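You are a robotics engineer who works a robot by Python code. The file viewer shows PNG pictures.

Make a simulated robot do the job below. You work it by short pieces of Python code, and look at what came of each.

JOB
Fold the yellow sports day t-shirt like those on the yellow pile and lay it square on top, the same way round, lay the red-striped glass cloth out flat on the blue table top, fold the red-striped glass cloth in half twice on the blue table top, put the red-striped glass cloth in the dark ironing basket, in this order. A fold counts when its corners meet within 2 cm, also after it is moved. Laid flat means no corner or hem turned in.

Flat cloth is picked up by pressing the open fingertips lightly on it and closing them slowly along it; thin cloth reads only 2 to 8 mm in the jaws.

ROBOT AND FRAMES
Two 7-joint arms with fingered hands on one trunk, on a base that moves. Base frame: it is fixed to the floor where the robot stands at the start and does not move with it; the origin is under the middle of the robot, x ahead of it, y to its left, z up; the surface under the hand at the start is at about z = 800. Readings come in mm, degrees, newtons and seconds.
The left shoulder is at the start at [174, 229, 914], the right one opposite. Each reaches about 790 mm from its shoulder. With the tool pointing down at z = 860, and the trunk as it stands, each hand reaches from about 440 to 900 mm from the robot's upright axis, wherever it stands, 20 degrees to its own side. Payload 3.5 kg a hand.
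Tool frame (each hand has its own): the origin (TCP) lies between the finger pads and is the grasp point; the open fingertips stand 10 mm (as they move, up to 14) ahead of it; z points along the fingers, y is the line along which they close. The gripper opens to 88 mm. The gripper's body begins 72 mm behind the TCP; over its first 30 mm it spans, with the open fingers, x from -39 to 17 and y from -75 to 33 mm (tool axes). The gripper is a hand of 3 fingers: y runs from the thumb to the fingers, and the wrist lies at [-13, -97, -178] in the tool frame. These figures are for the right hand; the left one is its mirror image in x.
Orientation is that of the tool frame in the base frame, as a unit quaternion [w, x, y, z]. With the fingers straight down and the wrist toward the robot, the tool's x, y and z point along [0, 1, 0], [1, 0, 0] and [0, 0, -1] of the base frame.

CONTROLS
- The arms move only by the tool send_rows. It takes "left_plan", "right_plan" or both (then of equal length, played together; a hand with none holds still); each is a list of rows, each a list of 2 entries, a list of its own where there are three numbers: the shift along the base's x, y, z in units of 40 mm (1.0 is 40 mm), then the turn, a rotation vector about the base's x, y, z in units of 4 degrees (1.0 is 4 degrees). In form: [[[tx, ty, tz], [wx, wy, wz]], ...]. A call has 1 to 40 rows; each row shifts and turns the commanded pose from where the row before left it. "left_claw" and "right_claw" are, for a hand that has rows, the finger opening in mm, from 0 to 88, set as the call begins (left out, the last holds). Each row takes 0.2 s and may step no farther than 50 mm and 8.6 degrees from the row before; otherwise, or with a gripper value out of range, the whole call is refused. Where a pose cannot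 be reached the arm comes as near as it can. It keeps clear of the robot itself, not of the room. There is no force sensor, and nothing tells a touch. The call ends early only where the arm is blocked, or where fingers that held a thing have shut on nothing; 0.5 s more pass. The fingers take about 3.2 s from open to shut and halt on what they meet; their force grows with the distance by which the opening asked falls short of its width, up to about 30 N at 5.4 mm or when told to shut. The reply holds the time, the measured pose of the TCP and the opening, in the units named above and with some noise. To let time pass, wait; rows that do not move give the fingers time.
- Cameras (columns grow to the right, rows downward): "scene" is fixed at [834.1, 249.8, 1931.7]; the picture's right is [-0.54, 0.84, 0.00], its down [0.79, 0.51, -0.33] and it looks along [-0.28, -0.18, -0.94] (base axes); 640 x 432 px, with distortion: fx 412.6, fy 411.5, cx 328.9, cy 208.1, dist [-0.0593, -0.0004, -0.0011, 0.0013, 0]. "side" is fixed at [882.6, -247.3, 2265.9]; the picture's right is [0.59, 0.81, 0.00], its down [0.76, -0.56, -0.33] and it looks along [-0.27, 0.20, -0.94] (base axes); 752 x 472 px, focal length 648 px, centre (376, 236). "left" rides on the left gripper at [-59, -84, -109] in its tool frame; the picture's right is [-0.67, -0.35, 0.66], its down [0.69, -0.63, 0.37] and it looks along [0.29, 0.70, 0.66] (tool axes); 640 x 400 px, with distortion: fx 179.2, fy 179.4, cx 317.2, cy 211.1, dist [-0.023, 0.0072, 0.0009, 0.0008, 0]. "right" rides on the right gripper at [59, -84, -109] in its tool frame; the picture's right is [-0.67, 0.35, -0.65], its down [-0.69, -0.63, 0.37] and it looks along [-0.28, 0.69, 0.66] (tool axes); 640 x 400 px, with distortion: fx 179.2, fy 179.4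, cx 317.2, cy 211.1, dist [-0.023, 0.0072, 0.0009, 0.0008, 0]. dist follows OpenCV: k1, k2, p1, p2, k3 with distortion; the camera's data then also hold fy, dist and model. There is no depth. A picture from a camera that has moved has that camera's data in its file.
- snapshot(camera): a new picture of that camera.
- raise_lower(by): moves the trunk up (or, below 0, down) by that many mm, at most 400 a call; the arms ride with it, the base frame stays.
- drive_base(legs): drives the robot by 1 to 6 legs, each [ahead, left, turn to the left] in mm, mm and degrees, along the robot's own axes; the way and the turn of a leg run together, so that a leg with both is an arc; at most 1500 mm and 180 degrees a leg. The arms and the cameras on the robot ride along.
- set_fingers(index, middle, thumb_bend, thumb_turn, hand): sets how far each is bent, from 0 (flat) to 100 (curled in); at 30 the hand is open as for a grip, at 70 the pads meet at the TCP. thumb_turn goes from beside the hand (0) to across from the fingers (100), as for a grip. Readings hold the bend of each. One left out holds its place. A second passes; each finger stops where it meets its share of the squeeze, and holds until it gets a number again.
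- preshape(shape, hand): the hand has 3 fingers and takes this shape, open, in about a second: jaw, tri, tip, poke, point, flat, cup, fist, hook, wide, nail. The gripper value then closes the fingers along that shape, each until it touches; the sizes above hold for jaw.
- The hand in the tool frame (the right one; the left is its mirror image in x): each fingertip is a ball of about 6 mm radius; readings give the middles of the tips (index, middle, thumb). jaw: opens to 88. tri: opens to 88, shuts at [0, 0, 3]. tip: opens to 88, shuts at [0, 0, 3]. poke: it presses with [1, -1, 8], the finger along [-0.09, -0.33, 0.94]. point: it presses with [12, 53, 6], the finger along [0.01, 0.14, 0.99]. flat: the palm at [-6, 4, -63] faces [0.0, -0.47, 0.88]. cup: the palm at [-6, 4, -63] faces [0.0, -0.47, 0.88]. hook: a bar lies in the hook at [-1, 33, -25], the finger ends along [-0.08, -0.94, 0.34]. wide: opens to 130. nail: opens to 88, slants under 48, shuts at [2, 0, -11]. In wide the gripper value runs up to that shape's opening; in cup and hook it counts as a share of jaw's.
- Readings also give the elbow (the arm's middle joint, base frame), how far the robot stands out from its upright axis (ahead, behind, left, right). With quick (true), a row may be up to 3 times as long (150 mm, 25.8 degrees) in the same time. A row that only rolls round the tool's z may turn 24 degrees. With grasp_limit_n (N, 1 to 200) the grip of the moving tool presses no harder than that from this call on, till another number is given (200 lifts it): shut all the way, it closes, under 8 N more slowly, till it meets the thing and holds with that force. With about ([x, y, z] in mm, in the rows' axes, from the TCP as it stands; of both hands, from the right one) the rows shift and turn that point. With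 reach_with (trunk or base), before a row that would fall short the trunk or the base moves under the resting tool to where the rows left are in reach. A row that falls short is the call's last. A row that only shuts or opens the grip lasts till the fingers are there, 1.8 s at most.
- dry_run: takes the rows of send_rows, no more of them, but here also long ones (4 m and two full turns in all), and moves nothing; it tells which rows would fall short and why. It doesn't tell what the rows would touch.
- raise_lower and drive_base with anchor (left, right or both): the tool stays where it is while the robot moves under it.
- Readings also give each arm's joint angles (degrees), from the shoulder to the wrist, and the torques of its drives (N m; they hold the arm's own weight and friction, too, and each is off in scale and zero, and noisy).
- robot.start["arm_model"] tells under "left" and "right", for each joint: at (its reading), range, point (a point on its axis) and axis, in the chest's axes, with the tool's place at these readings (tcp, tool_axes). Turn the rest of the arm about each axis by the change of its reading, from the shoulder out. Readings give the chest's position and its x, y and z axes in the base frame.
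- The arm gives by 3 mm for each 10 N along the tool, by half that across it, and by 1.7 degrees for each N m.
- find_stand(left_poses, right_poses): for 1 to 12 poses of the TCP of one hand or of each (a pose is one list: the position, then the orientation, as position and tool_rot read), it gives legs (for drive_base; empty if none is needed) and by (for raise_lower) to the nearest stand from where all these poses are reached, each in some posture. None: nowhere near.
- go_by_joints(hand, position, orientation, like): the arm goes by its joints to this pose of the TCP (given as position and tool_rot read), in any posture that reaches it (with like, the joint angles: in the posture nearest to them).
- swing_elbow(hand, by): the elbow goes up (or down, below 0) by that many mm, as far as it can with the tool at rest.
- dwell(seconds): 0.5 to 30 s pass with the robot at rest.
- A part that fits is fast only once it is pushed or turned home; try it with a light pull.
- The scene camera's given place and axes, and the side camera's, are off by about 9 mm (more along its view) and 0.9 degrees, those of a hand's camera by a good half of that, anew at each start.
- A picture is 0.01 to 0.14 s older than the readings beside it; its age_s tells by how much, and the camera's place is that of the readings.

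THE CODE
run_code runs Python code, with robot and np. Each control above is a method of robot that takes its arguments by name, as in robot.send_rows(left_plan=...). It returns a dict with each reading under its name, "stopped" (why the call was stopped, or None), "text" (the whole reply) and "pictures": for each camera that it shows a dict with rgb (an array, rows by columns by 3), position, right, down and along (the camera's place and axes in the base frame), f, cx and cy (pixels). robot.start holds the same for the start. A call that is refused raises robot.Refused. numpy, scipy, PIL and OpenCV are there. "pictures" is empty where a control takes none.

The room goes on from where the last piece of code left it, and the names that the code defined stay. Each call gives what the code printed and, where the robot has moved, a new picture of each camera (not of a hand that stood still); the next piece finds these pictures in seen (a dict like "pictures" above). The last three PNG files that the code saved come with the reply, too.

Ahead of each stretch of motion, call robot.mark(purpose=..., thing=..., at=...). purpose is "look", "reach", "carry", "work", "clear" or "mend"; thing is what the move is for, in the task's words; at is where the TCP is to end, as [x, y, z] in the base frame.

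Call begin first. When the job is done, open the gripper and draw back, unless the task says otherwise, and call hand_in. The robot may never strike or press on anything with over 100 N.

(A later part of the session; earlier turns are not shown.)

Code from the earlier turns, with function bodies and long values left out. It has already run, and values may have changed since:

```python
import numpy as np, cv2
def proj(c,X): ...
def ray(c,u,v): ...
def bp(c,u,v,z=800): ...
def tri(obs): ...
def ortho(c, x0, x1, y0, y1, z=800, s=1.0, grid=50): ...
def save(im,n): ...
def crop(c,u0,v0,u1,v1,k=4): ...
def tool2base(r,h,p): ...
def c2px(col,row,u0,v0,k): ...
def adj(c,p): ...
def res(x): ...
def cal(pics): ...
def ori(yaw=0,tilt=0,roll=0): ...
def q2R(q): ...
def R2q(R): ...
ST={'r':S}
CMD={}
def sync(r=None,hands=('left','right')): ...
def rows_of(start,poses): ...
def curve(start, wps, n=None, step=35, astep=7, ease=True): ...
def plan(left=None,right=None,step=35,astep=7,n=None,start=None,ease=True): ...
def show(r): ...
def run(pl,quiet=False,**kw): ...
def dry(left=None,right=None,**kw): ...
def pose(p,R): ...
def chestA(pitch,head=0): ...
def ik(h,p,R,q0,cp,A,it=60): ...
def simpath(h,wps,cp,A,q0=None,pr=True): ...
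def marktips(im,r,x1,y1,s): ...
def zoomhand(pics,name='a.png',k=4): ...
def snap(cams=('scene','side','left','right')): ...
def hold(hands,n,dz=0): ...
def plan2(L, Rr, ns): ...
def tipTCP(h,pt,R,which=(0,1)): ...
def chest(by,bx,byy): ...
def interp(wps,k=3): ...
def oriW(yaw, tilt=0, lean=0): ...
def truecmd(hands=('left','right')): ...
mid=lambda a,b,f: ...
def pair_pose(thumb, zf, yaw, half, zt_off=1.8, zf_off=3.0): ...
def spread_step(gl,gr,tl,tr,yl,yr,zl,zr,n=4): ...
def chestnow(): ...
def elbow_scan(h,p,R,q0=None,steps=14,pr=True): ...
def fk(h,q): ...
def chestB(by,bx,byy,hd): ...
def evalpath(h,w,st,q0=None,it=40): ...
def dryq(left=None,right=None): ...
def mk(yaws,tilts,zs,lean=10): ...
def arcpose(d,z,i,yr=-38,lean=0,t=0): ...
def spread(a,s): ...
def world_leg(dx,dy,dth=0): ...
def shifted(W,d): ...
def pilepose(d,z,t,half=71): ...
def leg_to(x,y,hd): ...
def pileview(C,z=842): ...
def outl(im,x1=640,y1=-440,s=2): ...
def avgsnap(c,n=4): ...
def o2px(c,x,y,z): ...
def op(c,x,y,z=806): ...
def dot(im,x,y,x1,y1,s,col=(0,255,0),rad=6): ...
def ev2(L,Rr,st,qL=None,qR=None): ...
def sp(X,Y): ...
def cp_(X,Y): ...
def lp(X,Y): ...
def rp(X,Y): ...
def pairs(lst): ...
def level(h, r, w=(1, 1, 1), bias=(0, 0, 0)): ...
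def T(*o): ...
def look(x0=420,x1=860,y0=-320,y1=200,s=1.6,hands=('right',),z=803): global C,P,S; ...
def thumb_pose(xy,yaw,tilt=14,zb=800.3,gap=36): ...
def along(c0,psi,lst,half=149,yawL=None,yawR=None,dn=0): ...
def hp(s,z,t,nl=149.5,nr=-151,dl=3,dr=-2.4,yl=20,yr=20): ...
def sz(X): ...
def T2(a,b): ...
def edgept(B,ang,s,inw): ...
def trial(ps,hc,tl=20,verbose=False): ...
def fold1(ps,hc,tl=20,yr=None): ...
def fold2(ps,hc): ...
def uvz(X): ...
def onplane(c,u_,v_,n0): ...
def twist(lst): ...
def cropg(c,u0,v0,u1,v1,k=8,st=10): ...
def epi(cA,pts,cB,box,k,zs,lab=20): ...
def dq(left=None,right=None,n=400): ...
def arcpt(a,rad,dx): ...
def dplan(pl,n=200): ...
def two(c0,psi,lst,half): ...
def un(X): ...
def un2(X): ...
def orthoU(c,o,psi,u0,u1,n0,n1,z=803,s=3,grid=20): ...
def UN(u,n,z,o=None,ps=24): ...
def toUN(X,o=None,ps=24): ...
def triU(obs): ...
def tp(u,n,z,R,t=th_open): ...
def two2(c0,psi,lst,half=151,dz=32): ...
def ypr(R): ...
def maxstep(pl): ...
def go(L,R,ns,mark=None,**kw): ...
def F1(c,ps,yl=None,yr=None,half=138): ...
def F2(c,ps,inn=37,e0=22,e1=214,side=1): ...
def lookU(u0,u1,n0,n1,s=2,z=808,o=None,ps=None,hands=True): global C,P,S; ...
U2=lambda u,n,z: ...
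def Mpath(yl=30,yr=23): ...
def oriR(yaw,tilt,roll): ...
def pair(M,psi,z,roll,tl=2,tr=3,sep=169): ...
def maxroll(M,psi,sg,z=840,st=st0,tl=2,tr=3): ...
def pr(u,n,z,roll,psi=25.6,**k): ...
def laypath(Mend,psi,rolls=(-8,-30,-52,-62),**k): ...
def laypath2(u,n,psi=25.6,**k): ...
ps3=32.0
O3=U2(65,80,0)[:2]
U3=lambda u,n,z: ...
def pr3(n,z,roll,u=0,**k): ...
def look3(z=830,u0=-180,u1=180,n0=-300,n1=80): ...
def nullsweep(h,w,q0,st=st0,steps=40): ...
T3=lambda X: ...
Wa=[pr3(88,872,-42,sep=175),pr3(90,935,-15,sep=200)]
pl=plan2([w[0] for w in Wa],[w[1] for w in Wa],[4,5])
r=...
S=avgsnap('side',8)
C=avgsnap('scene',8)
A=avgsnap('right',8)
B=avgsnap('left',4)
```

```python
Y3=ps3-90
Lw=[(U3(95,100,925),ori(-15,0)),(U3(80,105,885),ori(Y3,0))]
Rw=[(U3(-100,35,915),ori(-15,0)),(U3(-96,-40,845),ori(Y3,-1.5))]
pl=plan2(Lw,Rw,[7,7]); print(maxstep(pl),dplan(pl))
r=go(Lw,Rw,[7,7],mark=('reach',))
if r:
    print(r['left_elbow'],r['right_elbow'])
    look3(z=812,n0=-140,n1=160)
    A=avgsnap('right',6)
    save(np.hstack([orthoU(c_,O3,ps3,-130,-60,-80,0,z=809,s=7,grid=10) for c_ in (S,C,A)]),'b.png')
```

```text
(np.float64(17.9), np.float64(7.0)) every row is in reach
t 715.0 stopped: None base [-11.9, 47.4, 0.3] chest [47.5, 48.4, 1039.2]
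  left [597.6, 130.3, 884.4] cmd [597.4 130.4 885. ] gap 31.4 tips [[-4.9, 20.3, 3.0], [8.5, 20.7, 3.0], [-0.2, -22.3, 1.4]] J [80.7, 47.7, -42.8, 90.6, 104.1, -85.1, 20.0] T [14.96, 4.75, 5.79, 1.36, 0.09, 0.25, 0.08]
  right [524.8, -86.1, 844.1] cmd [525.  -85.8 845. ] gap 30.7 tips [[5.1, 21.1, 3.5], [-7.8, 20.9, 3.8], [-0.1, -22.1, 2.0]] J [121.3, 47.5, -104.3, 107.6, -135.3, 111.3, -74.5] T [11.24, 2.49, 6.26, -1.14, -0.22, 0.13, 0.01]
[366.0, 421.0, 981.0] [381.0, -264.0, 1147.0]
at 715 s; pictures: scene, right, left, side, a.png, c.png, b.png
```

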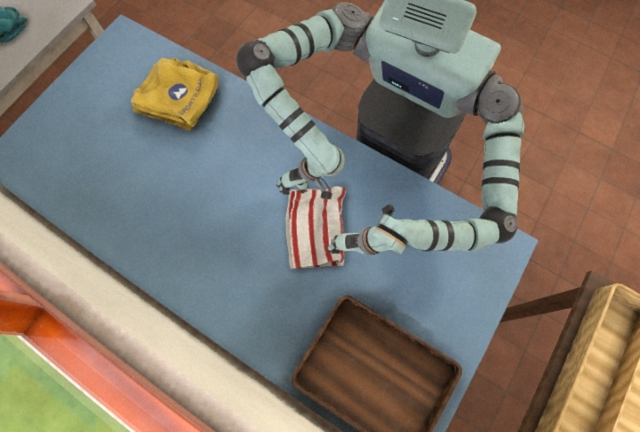

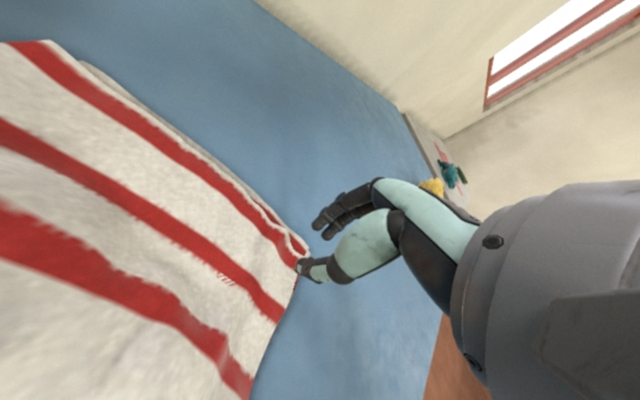

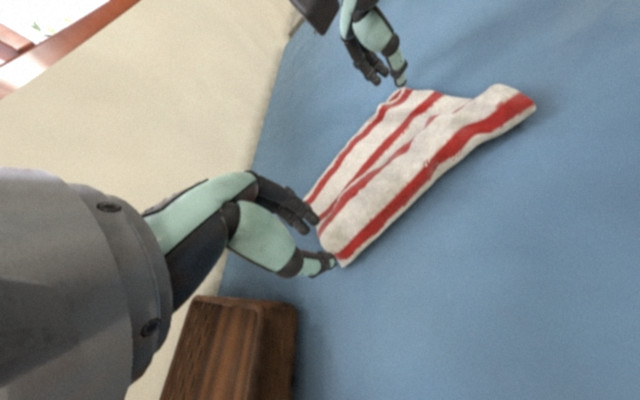

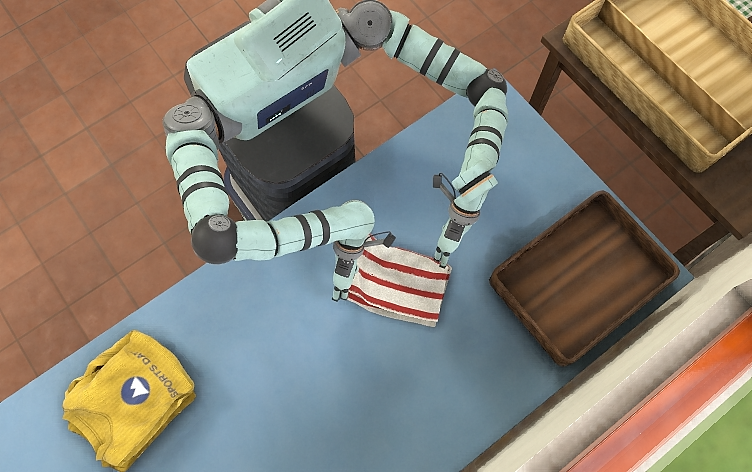

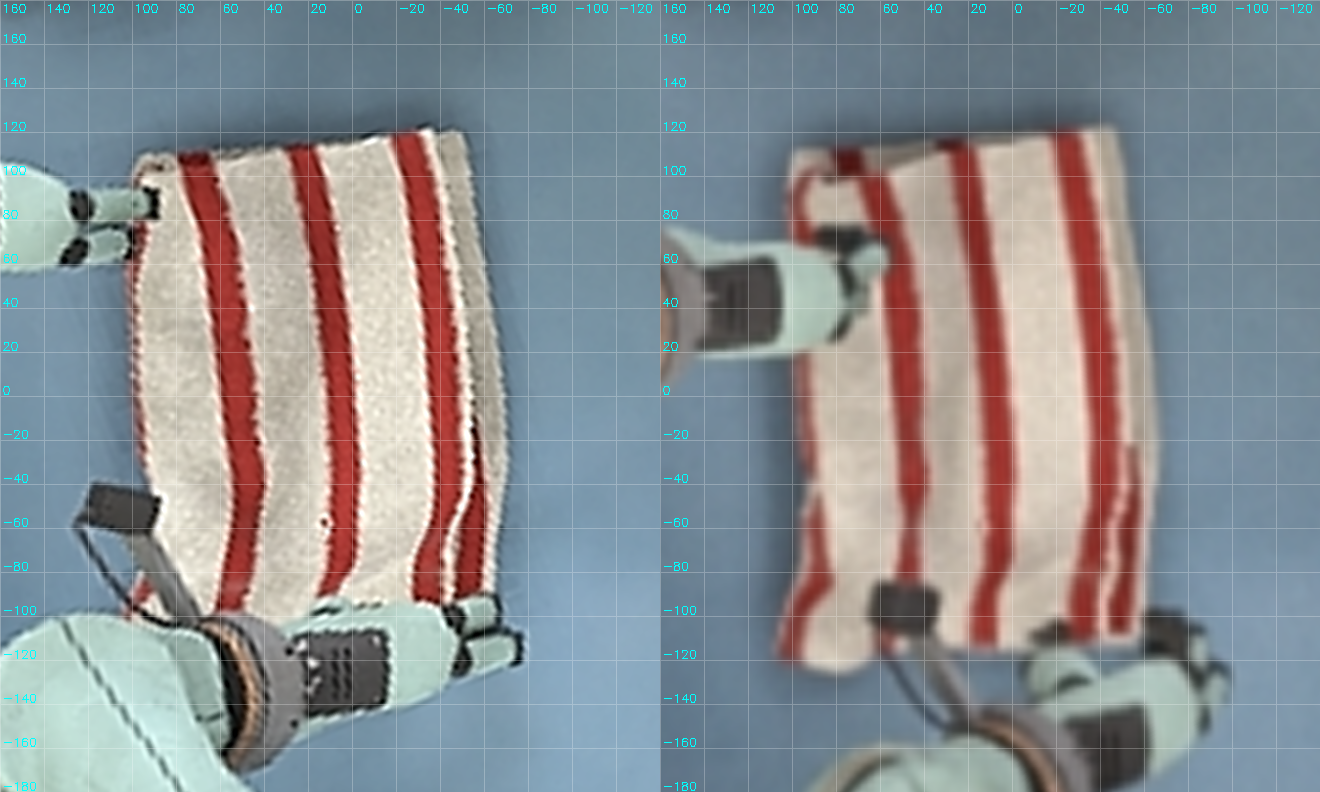

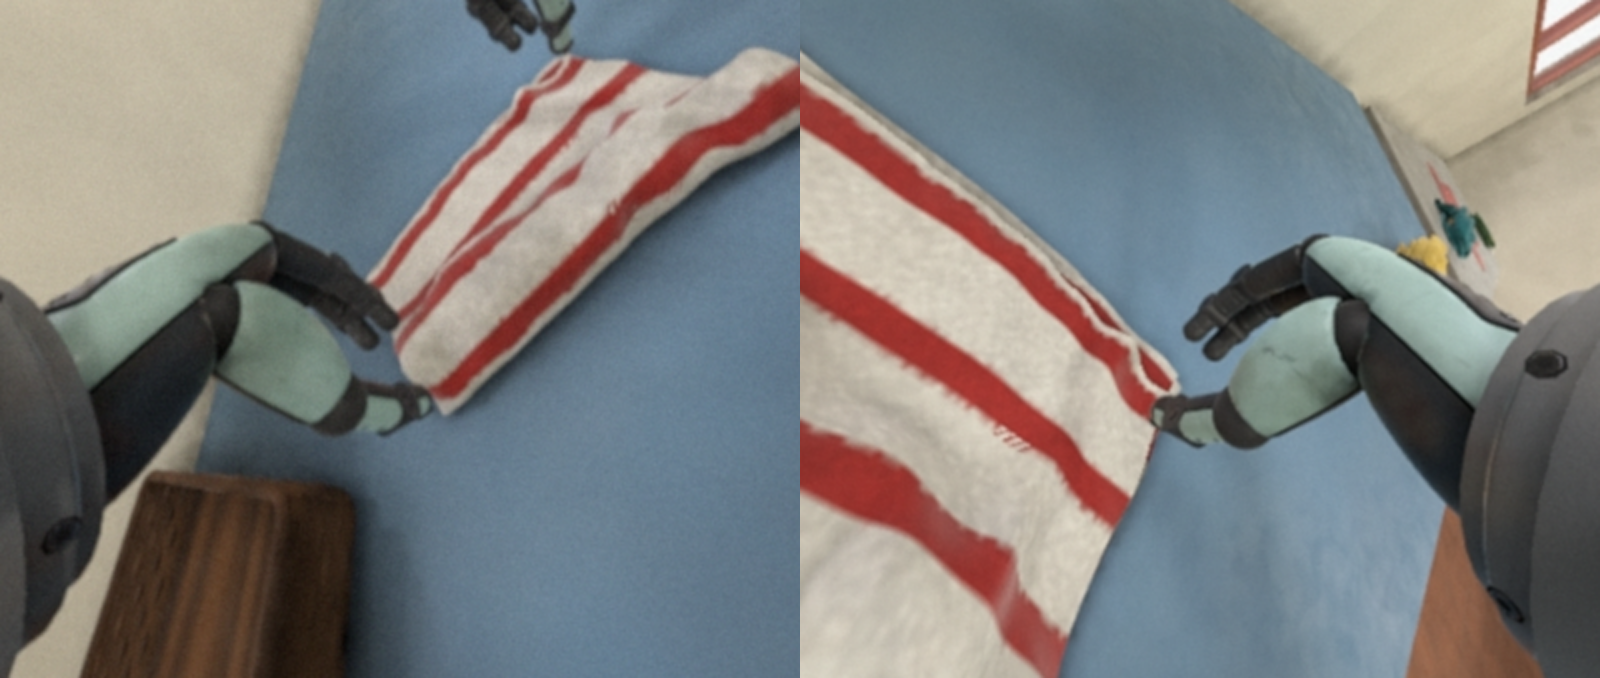

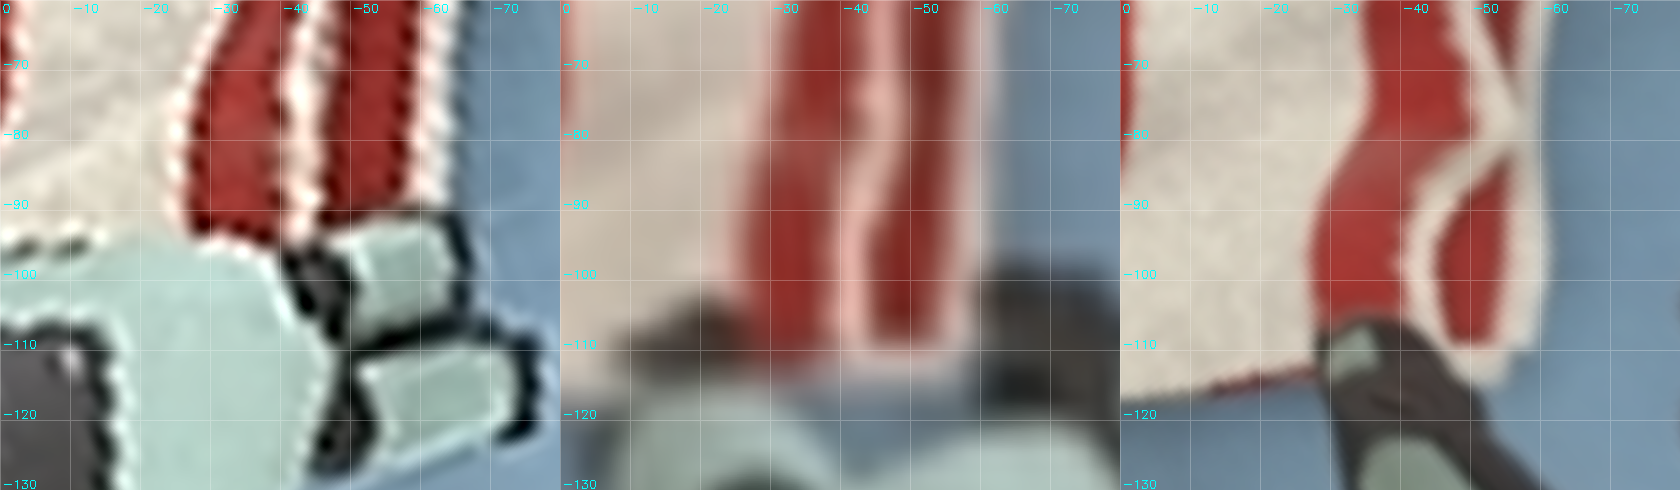

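```python
z0=ST['r']['right_position'][2]-CMD['right'][0][2]
r=go(None,[(U3(-96,-38.5,814),ori(Y3,-1.5))],[5])
print(z0, r['right_bend'])
A=avgsnap('right',6)
save(crop(A,255,190,365,300,9),'c.png')
```

```text
t 716.3 stopped: None base [-11.8, 47.4, 0.3] chest [47.5, 48.5, 1039.2]
  left [597.7, 130.1, 884.0] cmd [597.4 130.4 885. ] gap 31.4 tips [[-4.9, 20.3, 3.0], [8.5, 20.7, 3.0], [-0.2, -22.3, 1.4]] J [80.6, 47.6, -42.9, 90.5, 104.0, -85.0, 20.0] T [14.76, 5.07, 5.73, 1.42, 0.09, 0.29, 0.04]
  right [524.5, -84.9, 813.4] cmd [524.2 -84.5 814. ] gap 31.1 tips [[5.1, 21.1, 3.5], [-7.8, 20.9, 3.8], [-0.1, -22.1, 2.0]] J [117.8, 45.5, -105.2, 106.7, -137.4, 109.2, -71.3] T [10.81, 3.06, 5.93, -0.89, -0.22, 0.06, 0.03]
-0.8999999999999773 [57.0, 56.0, 56.0, 100.0]
at 716 s; pictures: scene, right, side, c.png
```

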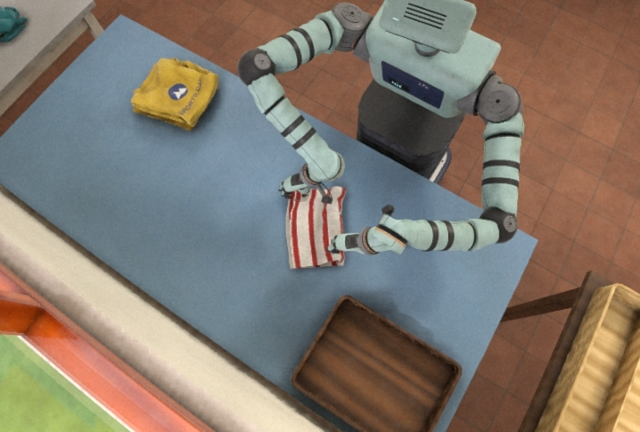

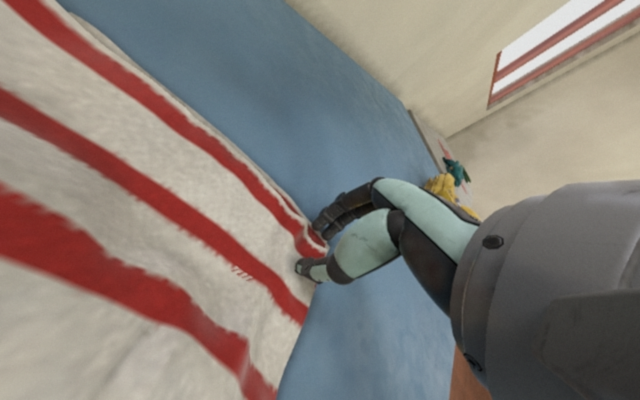

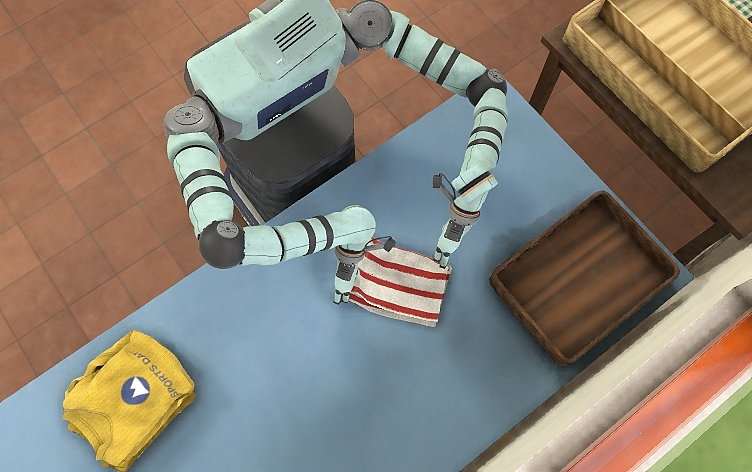

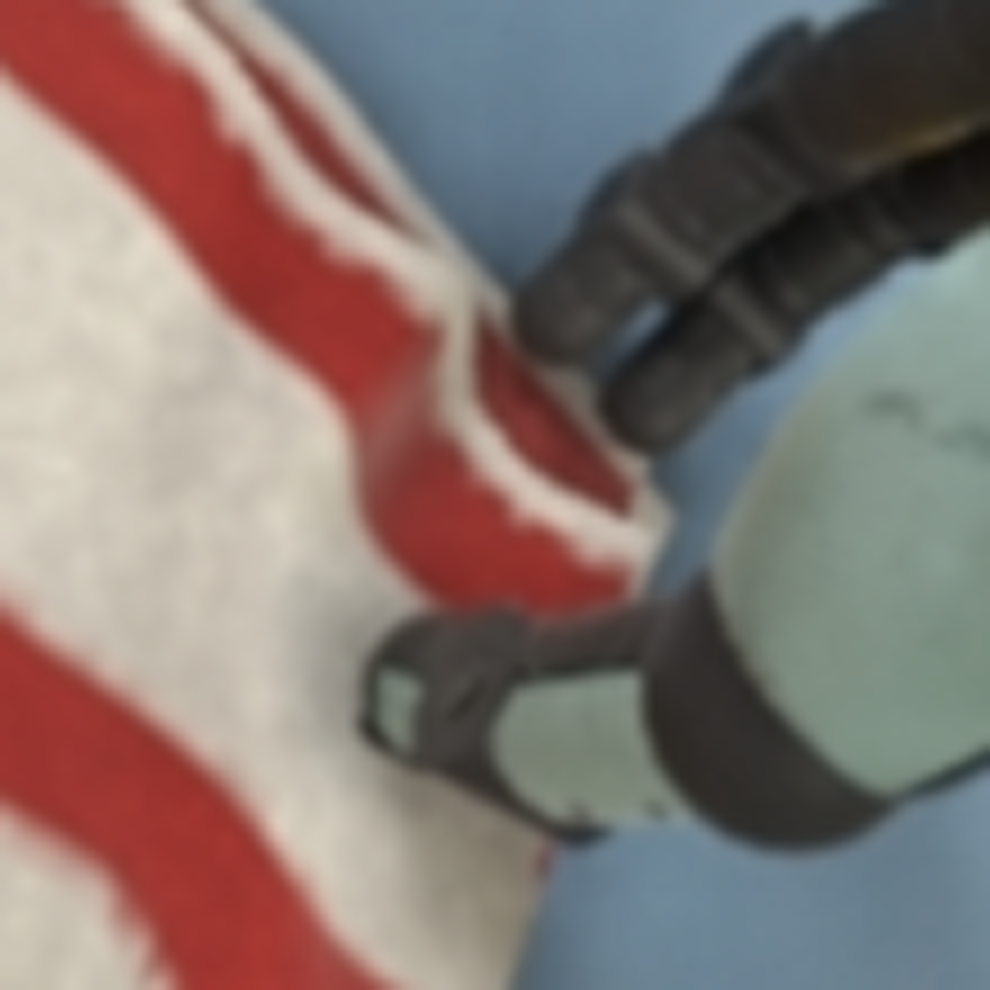

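```python
A0=A
r=go(None,[(U3(-96,-38.5,812.3),ori(Y3,-1.5))],[1],mark=('work',))
r=robot.set_fingers(thumb_bend=65,hand='right'); ST['r']=r; show(r)
A=avgsnap('right',6)
save(crop(A,255,190,365,300,9),'c.png')
save(np.hstack([orthoU(c_,O3,ps3,-130,-20,-80,30,z=809,s=6,grid=10) for c_ in (A0,A)]),'b.png')
```

```text
t 716.8 stopped: None base [-11.8, 47.4, 0.3] chest [47.1, 48.6, 1039.3]
  left [597.5, 130.2, 884.2] cmd [597.4 130.4 885. ] gap 31.4 tips [[-4.9, 20.3, 3.0], [8.5, 20.7, 3.0], [-0.2, -22.3, 1.4]] J [80.6, 47.6, -42.9, 90.5, 104.0, -85.0, 19.9] T [14.46, 4.4, 5.77, 1.15, 0.11, 0.3, 0.02]
  right [524.3, -84.6, 812.6] cmd [524.2 -84.5 812.3] gap 31.1 tips [[5.1, 21.1, 3.5], [-7.8, 20.9, 3.8], [-0.1, -22.1, 2.0]] J [117.7, 45.5, -105.2, 106.7, -137.4, 109.1, -71.2] T [10.03, 2.93, 5.57, -0.96, -0.07, 0.03, -0.05]
t 717.7 stopped: None base [-11.9, 47.4, 0.3] chest [46.8, 48.8, 1039.3]
  left [597.4, 130.3, 884.1] cmd [597.4 130.4 885. ] gap 31.4 tips [[-4.9, 20.3, 3.0], [8.5, 20.7, 3.0], [-0.2, -22.3, 1.4]] J [80.6, 47.6, -42.9, 90.4, 104.0, -85.0, 19.9] T [14.77, 4.66, 5.78, 1.36, 0.1, 0.29, 0.03]
  right [524.1, -84.1, 813.1] cmd [524.2 -84.5 812.3] gap 20.7 tips [[5.1, 21.1, 3.5], [-7.8, 20.9, 3.8], [-0.1, -14.2, 3.3]] J [117.7, 45.5, -105.1, 106.7, -137.4, 109.1, -71.3] T [10.05, 2.91, 4.67, -1.04, -0.12, 0.14, -0.01]
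at 718 s; pictures: scene, right, side, c.png, b.png
```

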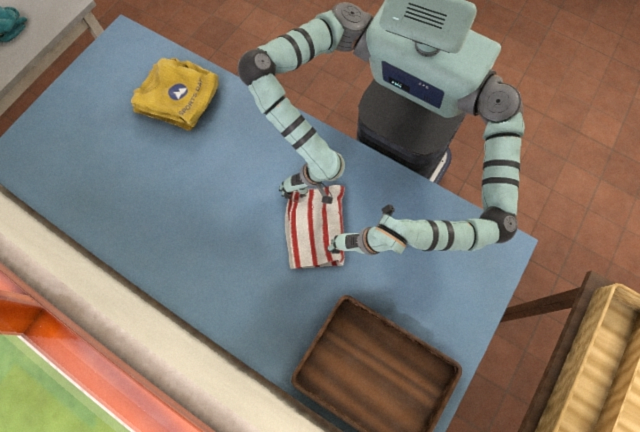

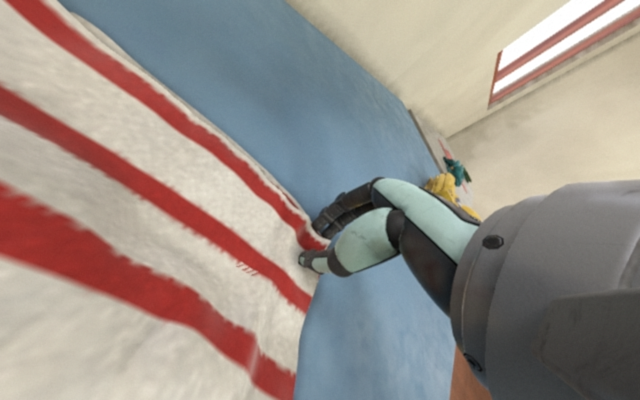

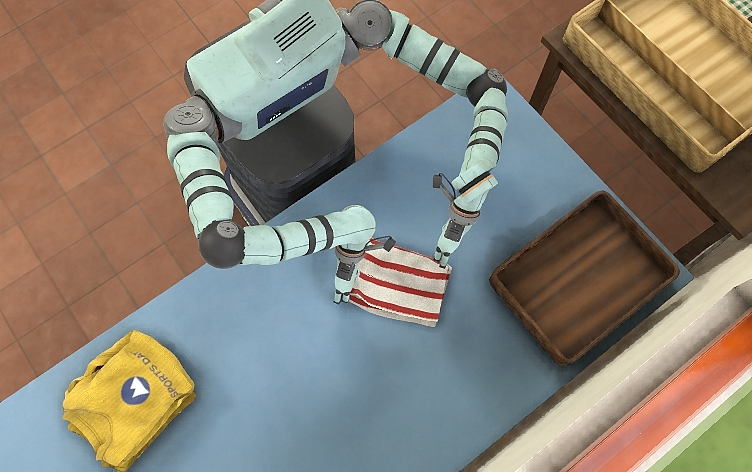

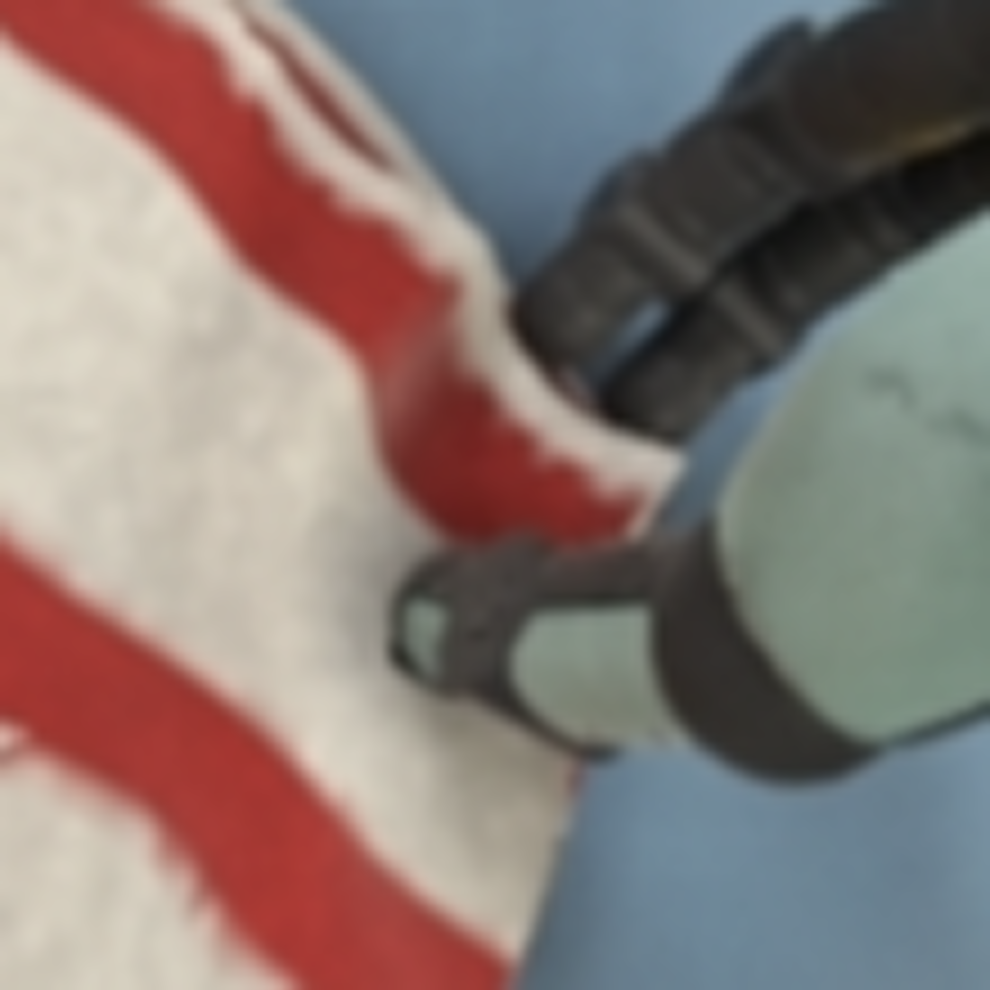

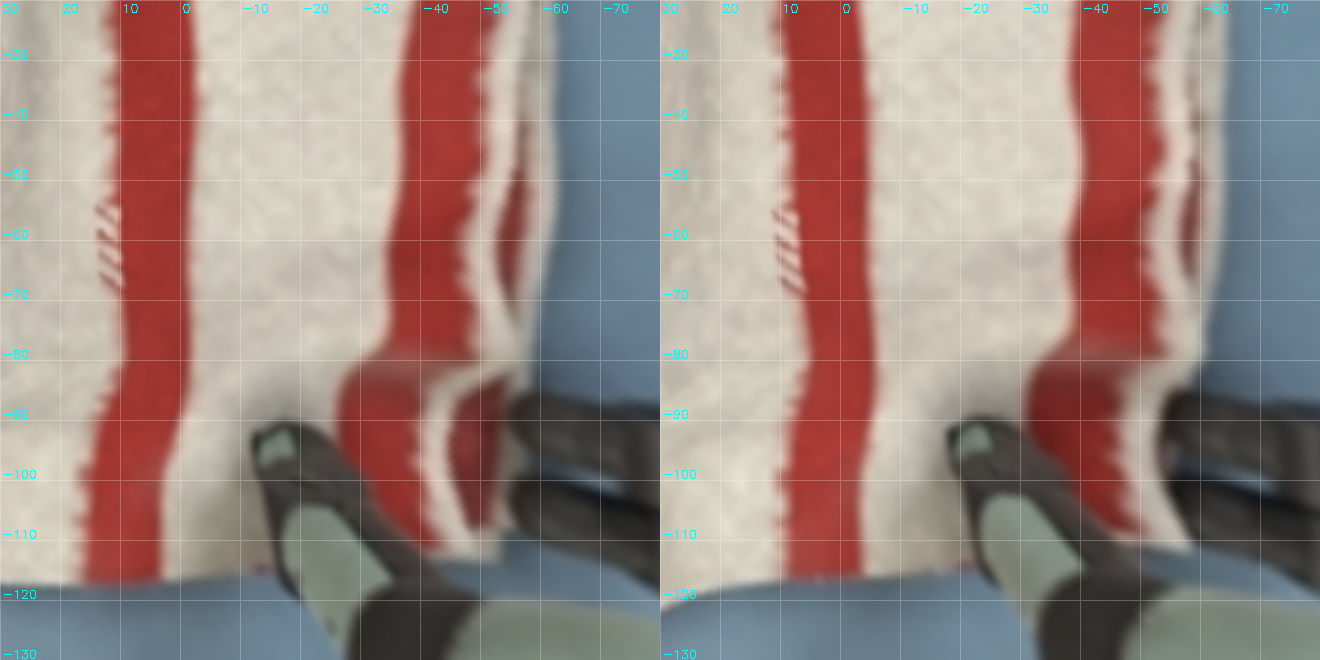

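```python
Rw=[(U3(-96,-38.5,835),ori(Y3,-1.5)),(U3(-88,60,875),ori(Y3,0))]
r=go(None,Rw,[3,5],mark=('reach',))
S=avgsnap('side',8); C=avgsnap('scene',8); A=avgsnap('right',6); B=avgsnap('left',6)
save(np.hstack([orthoU(c_,O3,ps3,-130,-60,-80,0,z=809,s=7,grid=10) for c_ in (S,C,A)]),'b.png')
save(np.hstack([orthoU(c_,O3,ps3,-150,150,-100,140,z=812,s=3) for c_ in (S,C)]),'a.png')
```

```text
t 719.8 stopped: None base [-11.8, 47.4, 0.3] chest [47.7, 48.6, 1038.5]
  left [597.8, 130.2, 883.9] cmd [597.4 130.4 885. ] gap 31.4 tips [[-4.9, 20.3, 3.0], [8.5, 20.7, 3.0], [-0.2, -22.3, 1.4]] J [80.8, 47.7, -42.8, 90.5, 104.0, -85.1, 20.0] T [14.59, 4.68, 5.76, 1.46, 0.09, 0.3, 0.06]
  right [478.9, 3.4, 874.2] cmd [478.8   3.3 875. ] gap 18.9 tips [[5.1, 21.1, 3.5], [-7.8, 20.9, 3.8], [0.8, -12.2, 3.6]] J [127.5, 33.8, -99.5, 105.1, -130.4, 120.8, -70.4] T [10.51, 3.54, 6.39, -1.16, -0.2, 0.04, 0.0]
at 720 s; pictures: scene, right, side, b.png, a.png
```

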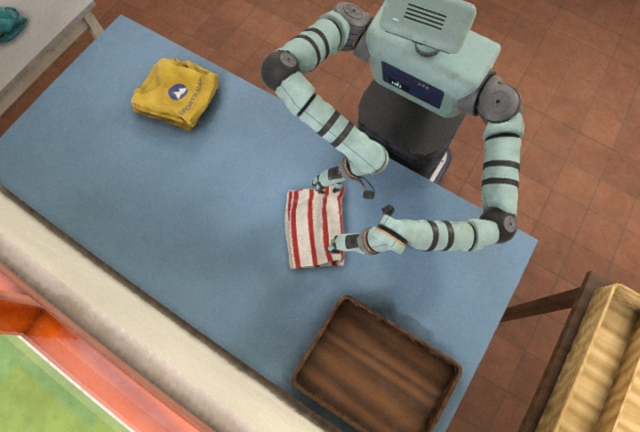

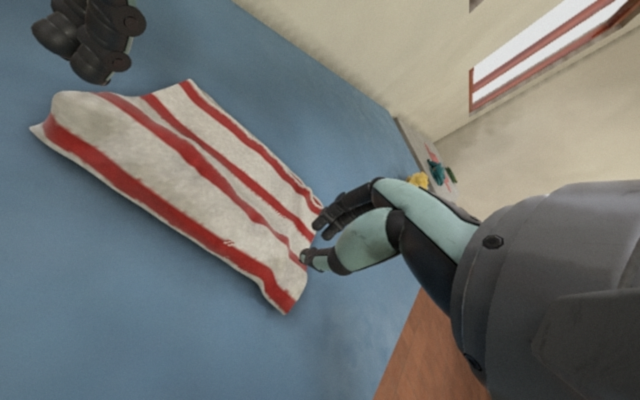

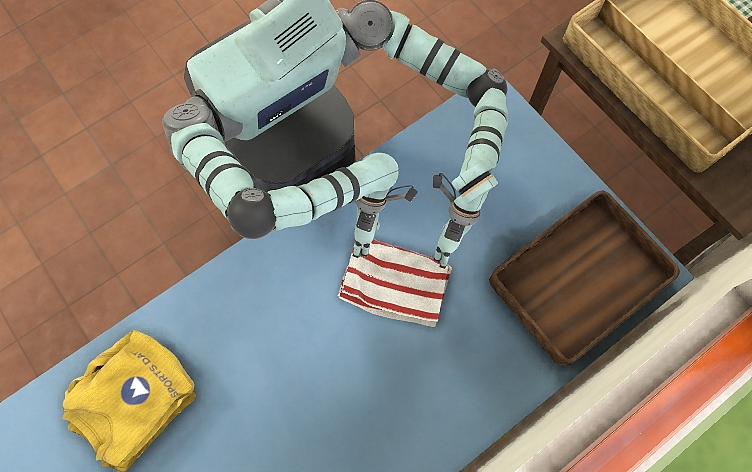

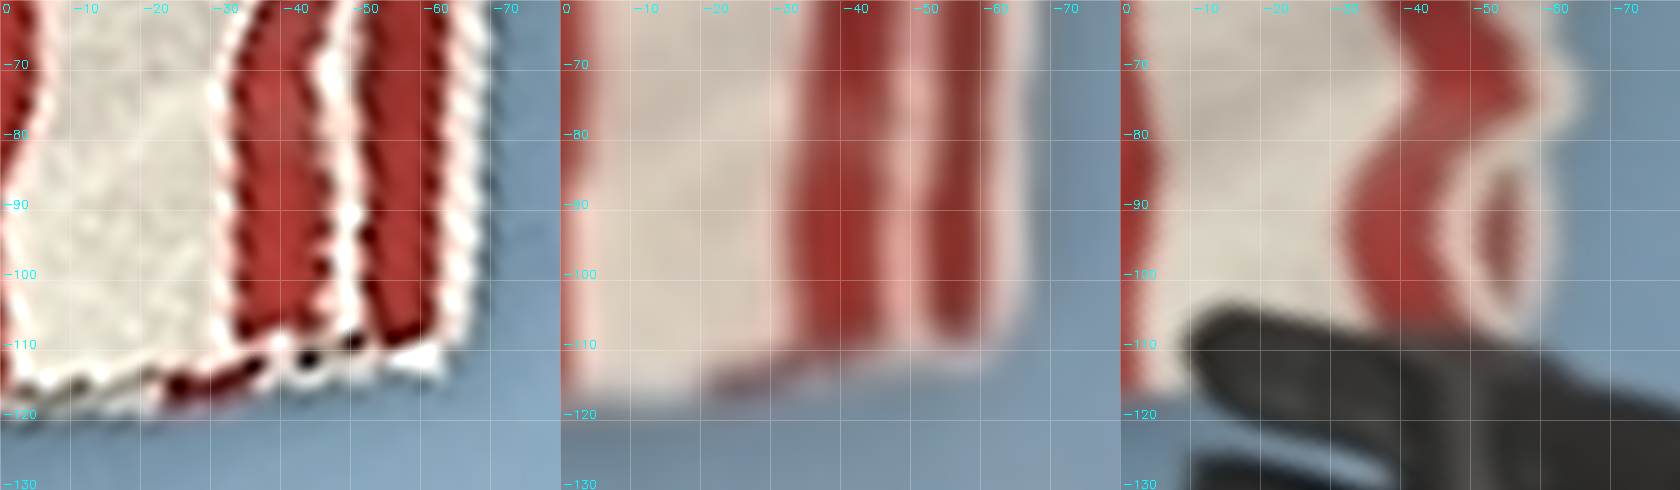

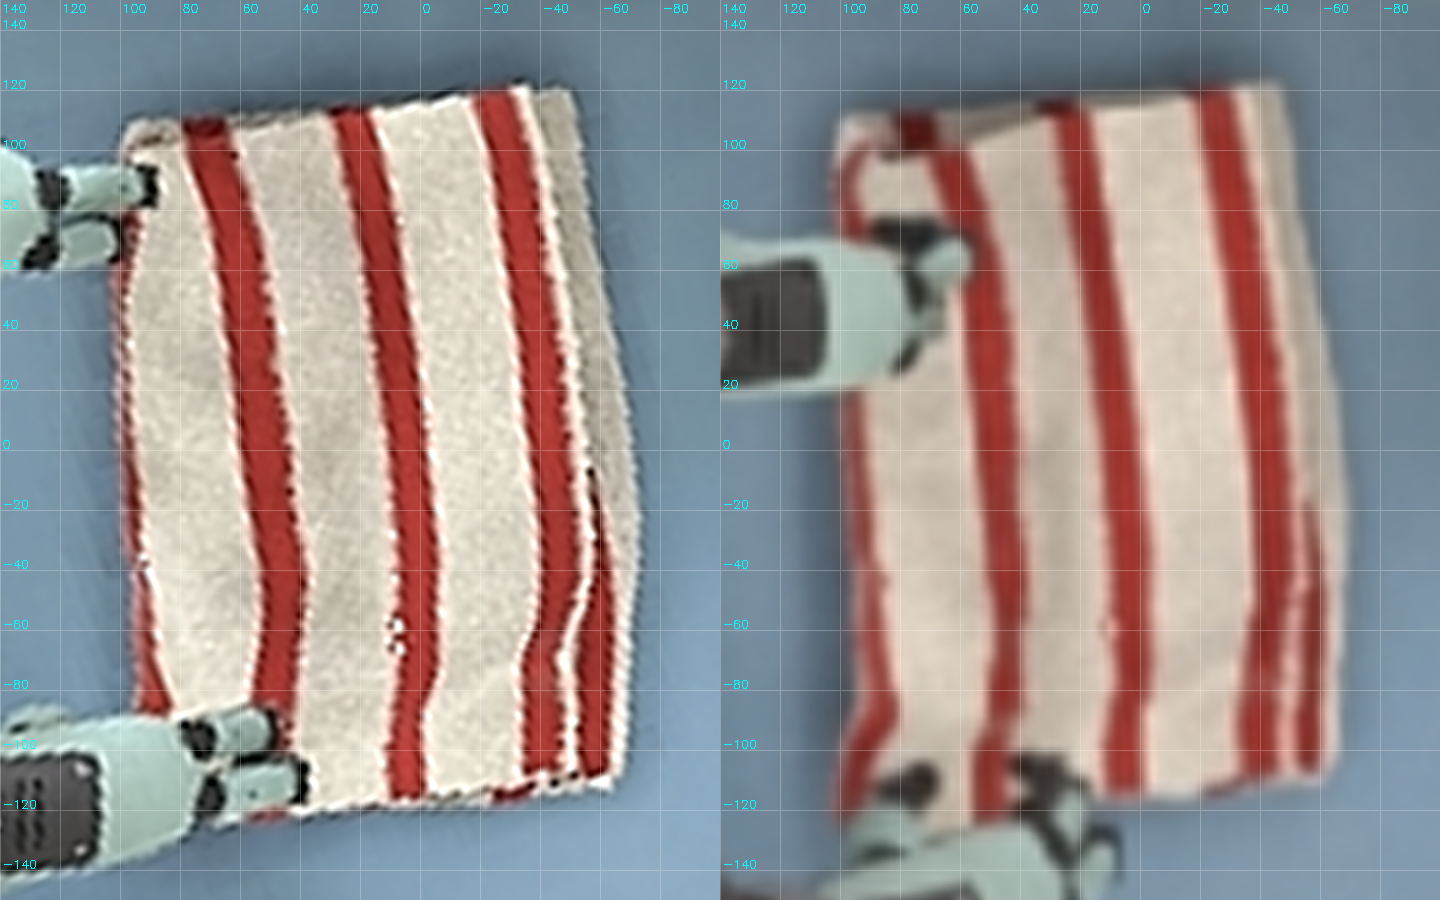

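```python
save(np.hstack([ortho(c_,660,990,160,580,z=848,s=2) for c_ in (S,C)]),'a.png')
save(np.hstack([ortho(c_,660,990,160,580,z=806,s=2) for c_ in (S,C)]),'b.png')
for by in (112,60,10):
  for bx in (10,30):
    st=(by,bx,368,0); row=[]
    for h,y in (('left',368+84),('right',368-84)):
        w=[((650,y,1010),ori(0,3)),((800,y,1010),ori(0,3)),((900,y,1000),ori(0,5)),((900,y,945),ori(0,5)),((830,y,880),ori(0,4)),((755,y,822),ori(0,4))]
        e,q=evalpath(h,w,st); row.append(e)
    print(by,bx,row)
```

```text
112 10 [[0, 5, 93, 87, 17, 53], [0, 7, 96, 88, 17, 54]]
112 30 [[0, 0, 73, 67, 2, 72], [0, 0, 75, 67, 3, 73]]
60 10 [[0, 0, 79, 67, 6, 80], [0, 4, 78, 66, 0, 0]]
60 30 [[0, 0, 61, 48, 24, 98], [0, 0, 60, 47, 0, 0]]
10 10 [[0, 0, 73, 56, 19, 97], [0, 10, 73, 56, 0, 0]]
10 30 [[0, 0, 56, 38, 37, 114], [0, 0, 57, 39, 0, 0]]
at 720 s; pictures: a.png, b.png
```

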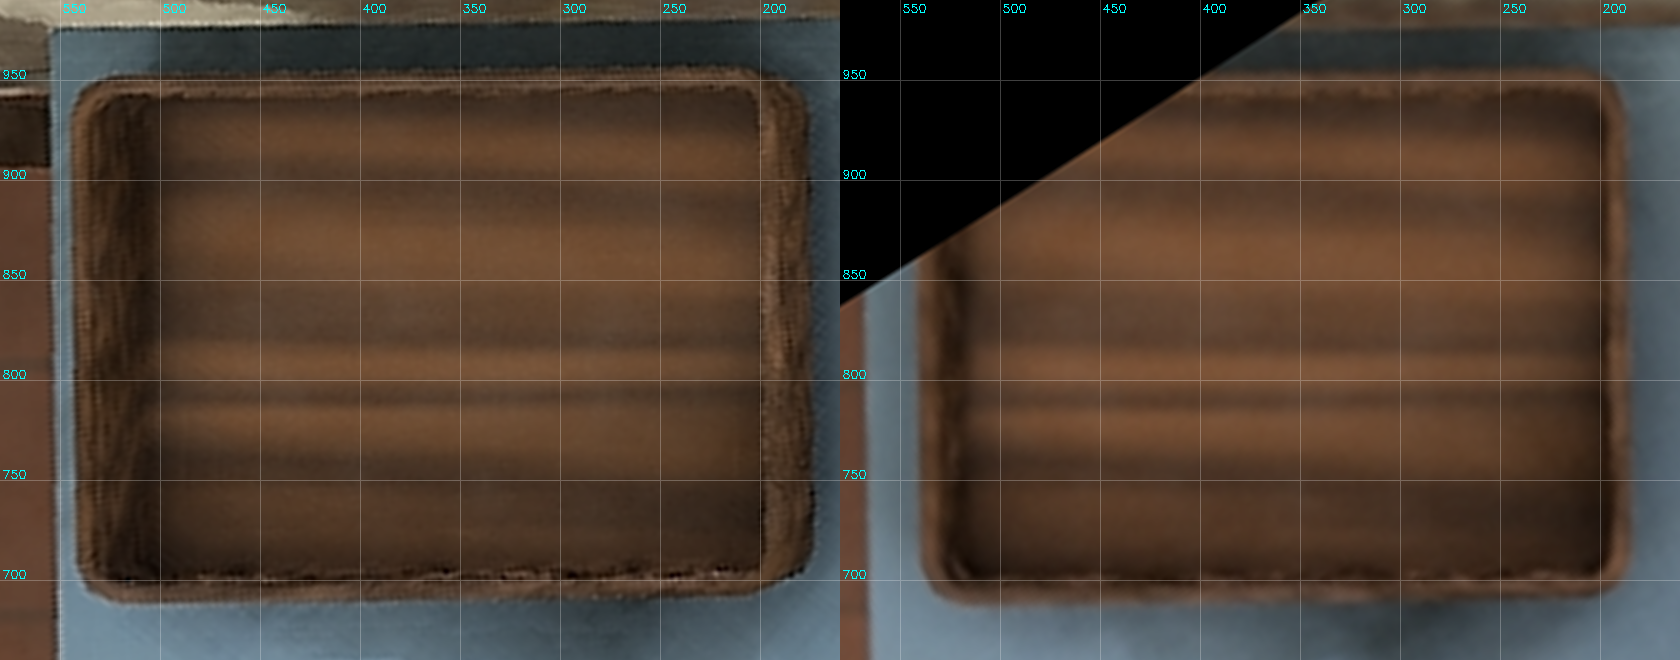

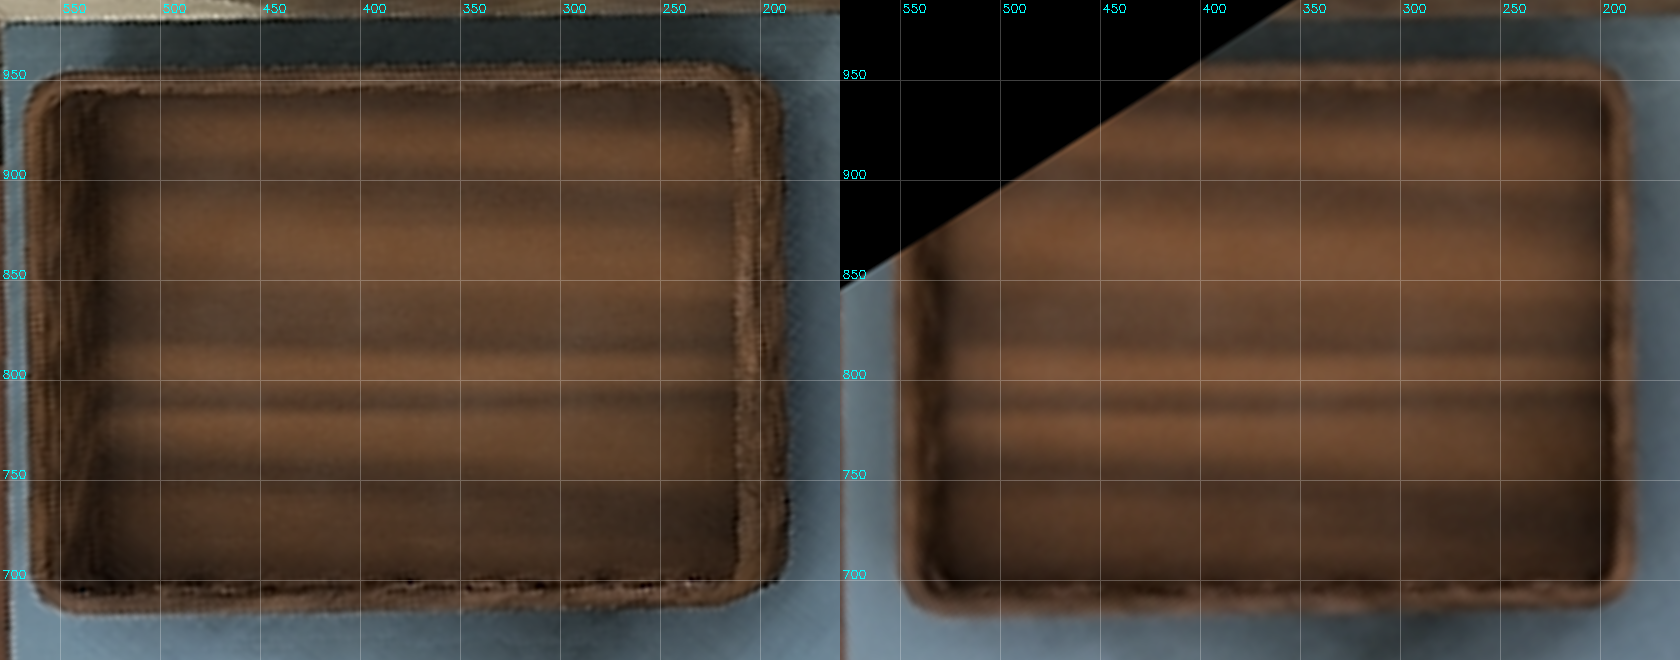

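```python
for by in (112,60):
  for bx in (20,35):
    for tl in (20,30,40):
        st=(by,bx,364,0); row=[]
        for h,y in (('left',364+84),('right',364-84)):
            w=[((650,y,1010),ori(0,10)),((800,y,1010),ori(0,tl)),((895,y,990),ori(0,tl)),((895,y,945),ori(0,tl)),((830,y,885),ori(0,tl*0.7)),((760,y,824),ori(0,8))]
            e,q=evalpath(h,w[:4],st); e2,q2=evalpath(h,w[4:],st,q0=q); row.append((e+e2,round(q[3])))
        print(by,bx,tl,row)
```

```text
112 20 20 [([0, 0, 35, 32, 0, 0], 13), ([0, 0, 36, 33, 0, 0], 13)]
112 20 30 [([0, 0, 11, 9, 38, 69], 6), ([0, 0, 11, 9, 38, 70], 8)]
112 20 40 [([0, 0, 0, 0, 0, 0], 29), ([0, 0, 0, 0, 0, 0], 29)]
112 35 20 [([0, 0, 19, 15, 0, 0], 17), ([0, 0, 20, 16, 35, 84], 8)]
112 35 30 [([0, 0, 0, 0, 0, 0], 29), ([0, 0, 0, 0, 0, 0], 29)]
112 35 40 [([0, 0, 0, 0, 0, 0], 42), ([0, 0, 0, 0, 0, 0], 42)]
60 20 20 [([0, 0, 18, 9, 0, 0], 16), ([0, 0, 18, 9, 0, 0], 16)]
60 20 30 [([0, 0, 0, 0, 0, 0], 38), ([0, 0, 0, 0, 0, 0], 38)]
60 20 40 [([0, 0, 0, 0, 0, 0], 50), ([0, 0, 0, 0, 0, 0], 50)]
60 35 20 [([0, 0, 3, 0, 0, 0], 28), ([0, 0, 3, 0, 0, 0], 28)]
60 35 30 [([0, 0, 0, 0, 0, 0], 48), ([0, 0, 0, 0, 0, 0], 48)]
60 35 40 [([0, 0, 0, 0, 0, 0], 58), ([0, 0, 0, 0, 0, 0], 58)]
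at 720 s; pictures: none, as the robot has not moved
```

```python
Y4=-54.5
gl=lambda z:(U3(78,75,z),ori(Y4,5)); gr=lambda z:(U3(-89,66,z),ori(Y4,5))
pl=plan2([gl(855),gl(812)],[gr(855),gr(812)],[3,5]); print(dplan(pl),maxstep(pl))
robot.mark(purpose='reach',thing='red-striped glass cloth',at=[float(round(x)) for x in gl(812)[0]])
for h in ('left','right'):
    r=robot.set_fingers(index=70,middle=70,thumb_bend=38,hand=h); ST['r']=r
r=go([gl(858),gl(811.8)],[gr(858),gr(811.8)],[3,6])
look3(z=812,n0=-120,n1=180)
```

```text
every row is in reach (np.float64(17.4), np.float64(2.0))
t 724.1 stopped: None base [-11.8, 47.4, 0.3] chest [47.4, 49.0, 1037.6]
  left [611.2, 104.0, 812.7] cmd [611.6 103.9 811.8] gap 32.2 tips [[-4.5, 5.0, 2.5], [8.7, 5.9, 3.2], [2.6, -42.3, 1.5]] J [72.7, 41.7, -43.3, 88.6, 89.1, -72.3, 17.1] T [13.46, 4.24, 4.66, 1.44, -0.04, 0.04, -0.01]
  right [474.1, 8.1, 812.7] cmd [474.8   7.8 811.8] gap 32.9 tips [[5.4, 6.3, 3.8], [-9.5, 5.2, 2.5], [-2.3, -41.0, 1.7]] J [122.7, 26.7, -104.4, 105.0, -137.7, 119.4, -64.5] T [9.66, 3.31, 5.09, -0.46, 0.22, 0.14, -0.09]
at 724 s; pictures: scene, right, left, side, a.png, c.png
```

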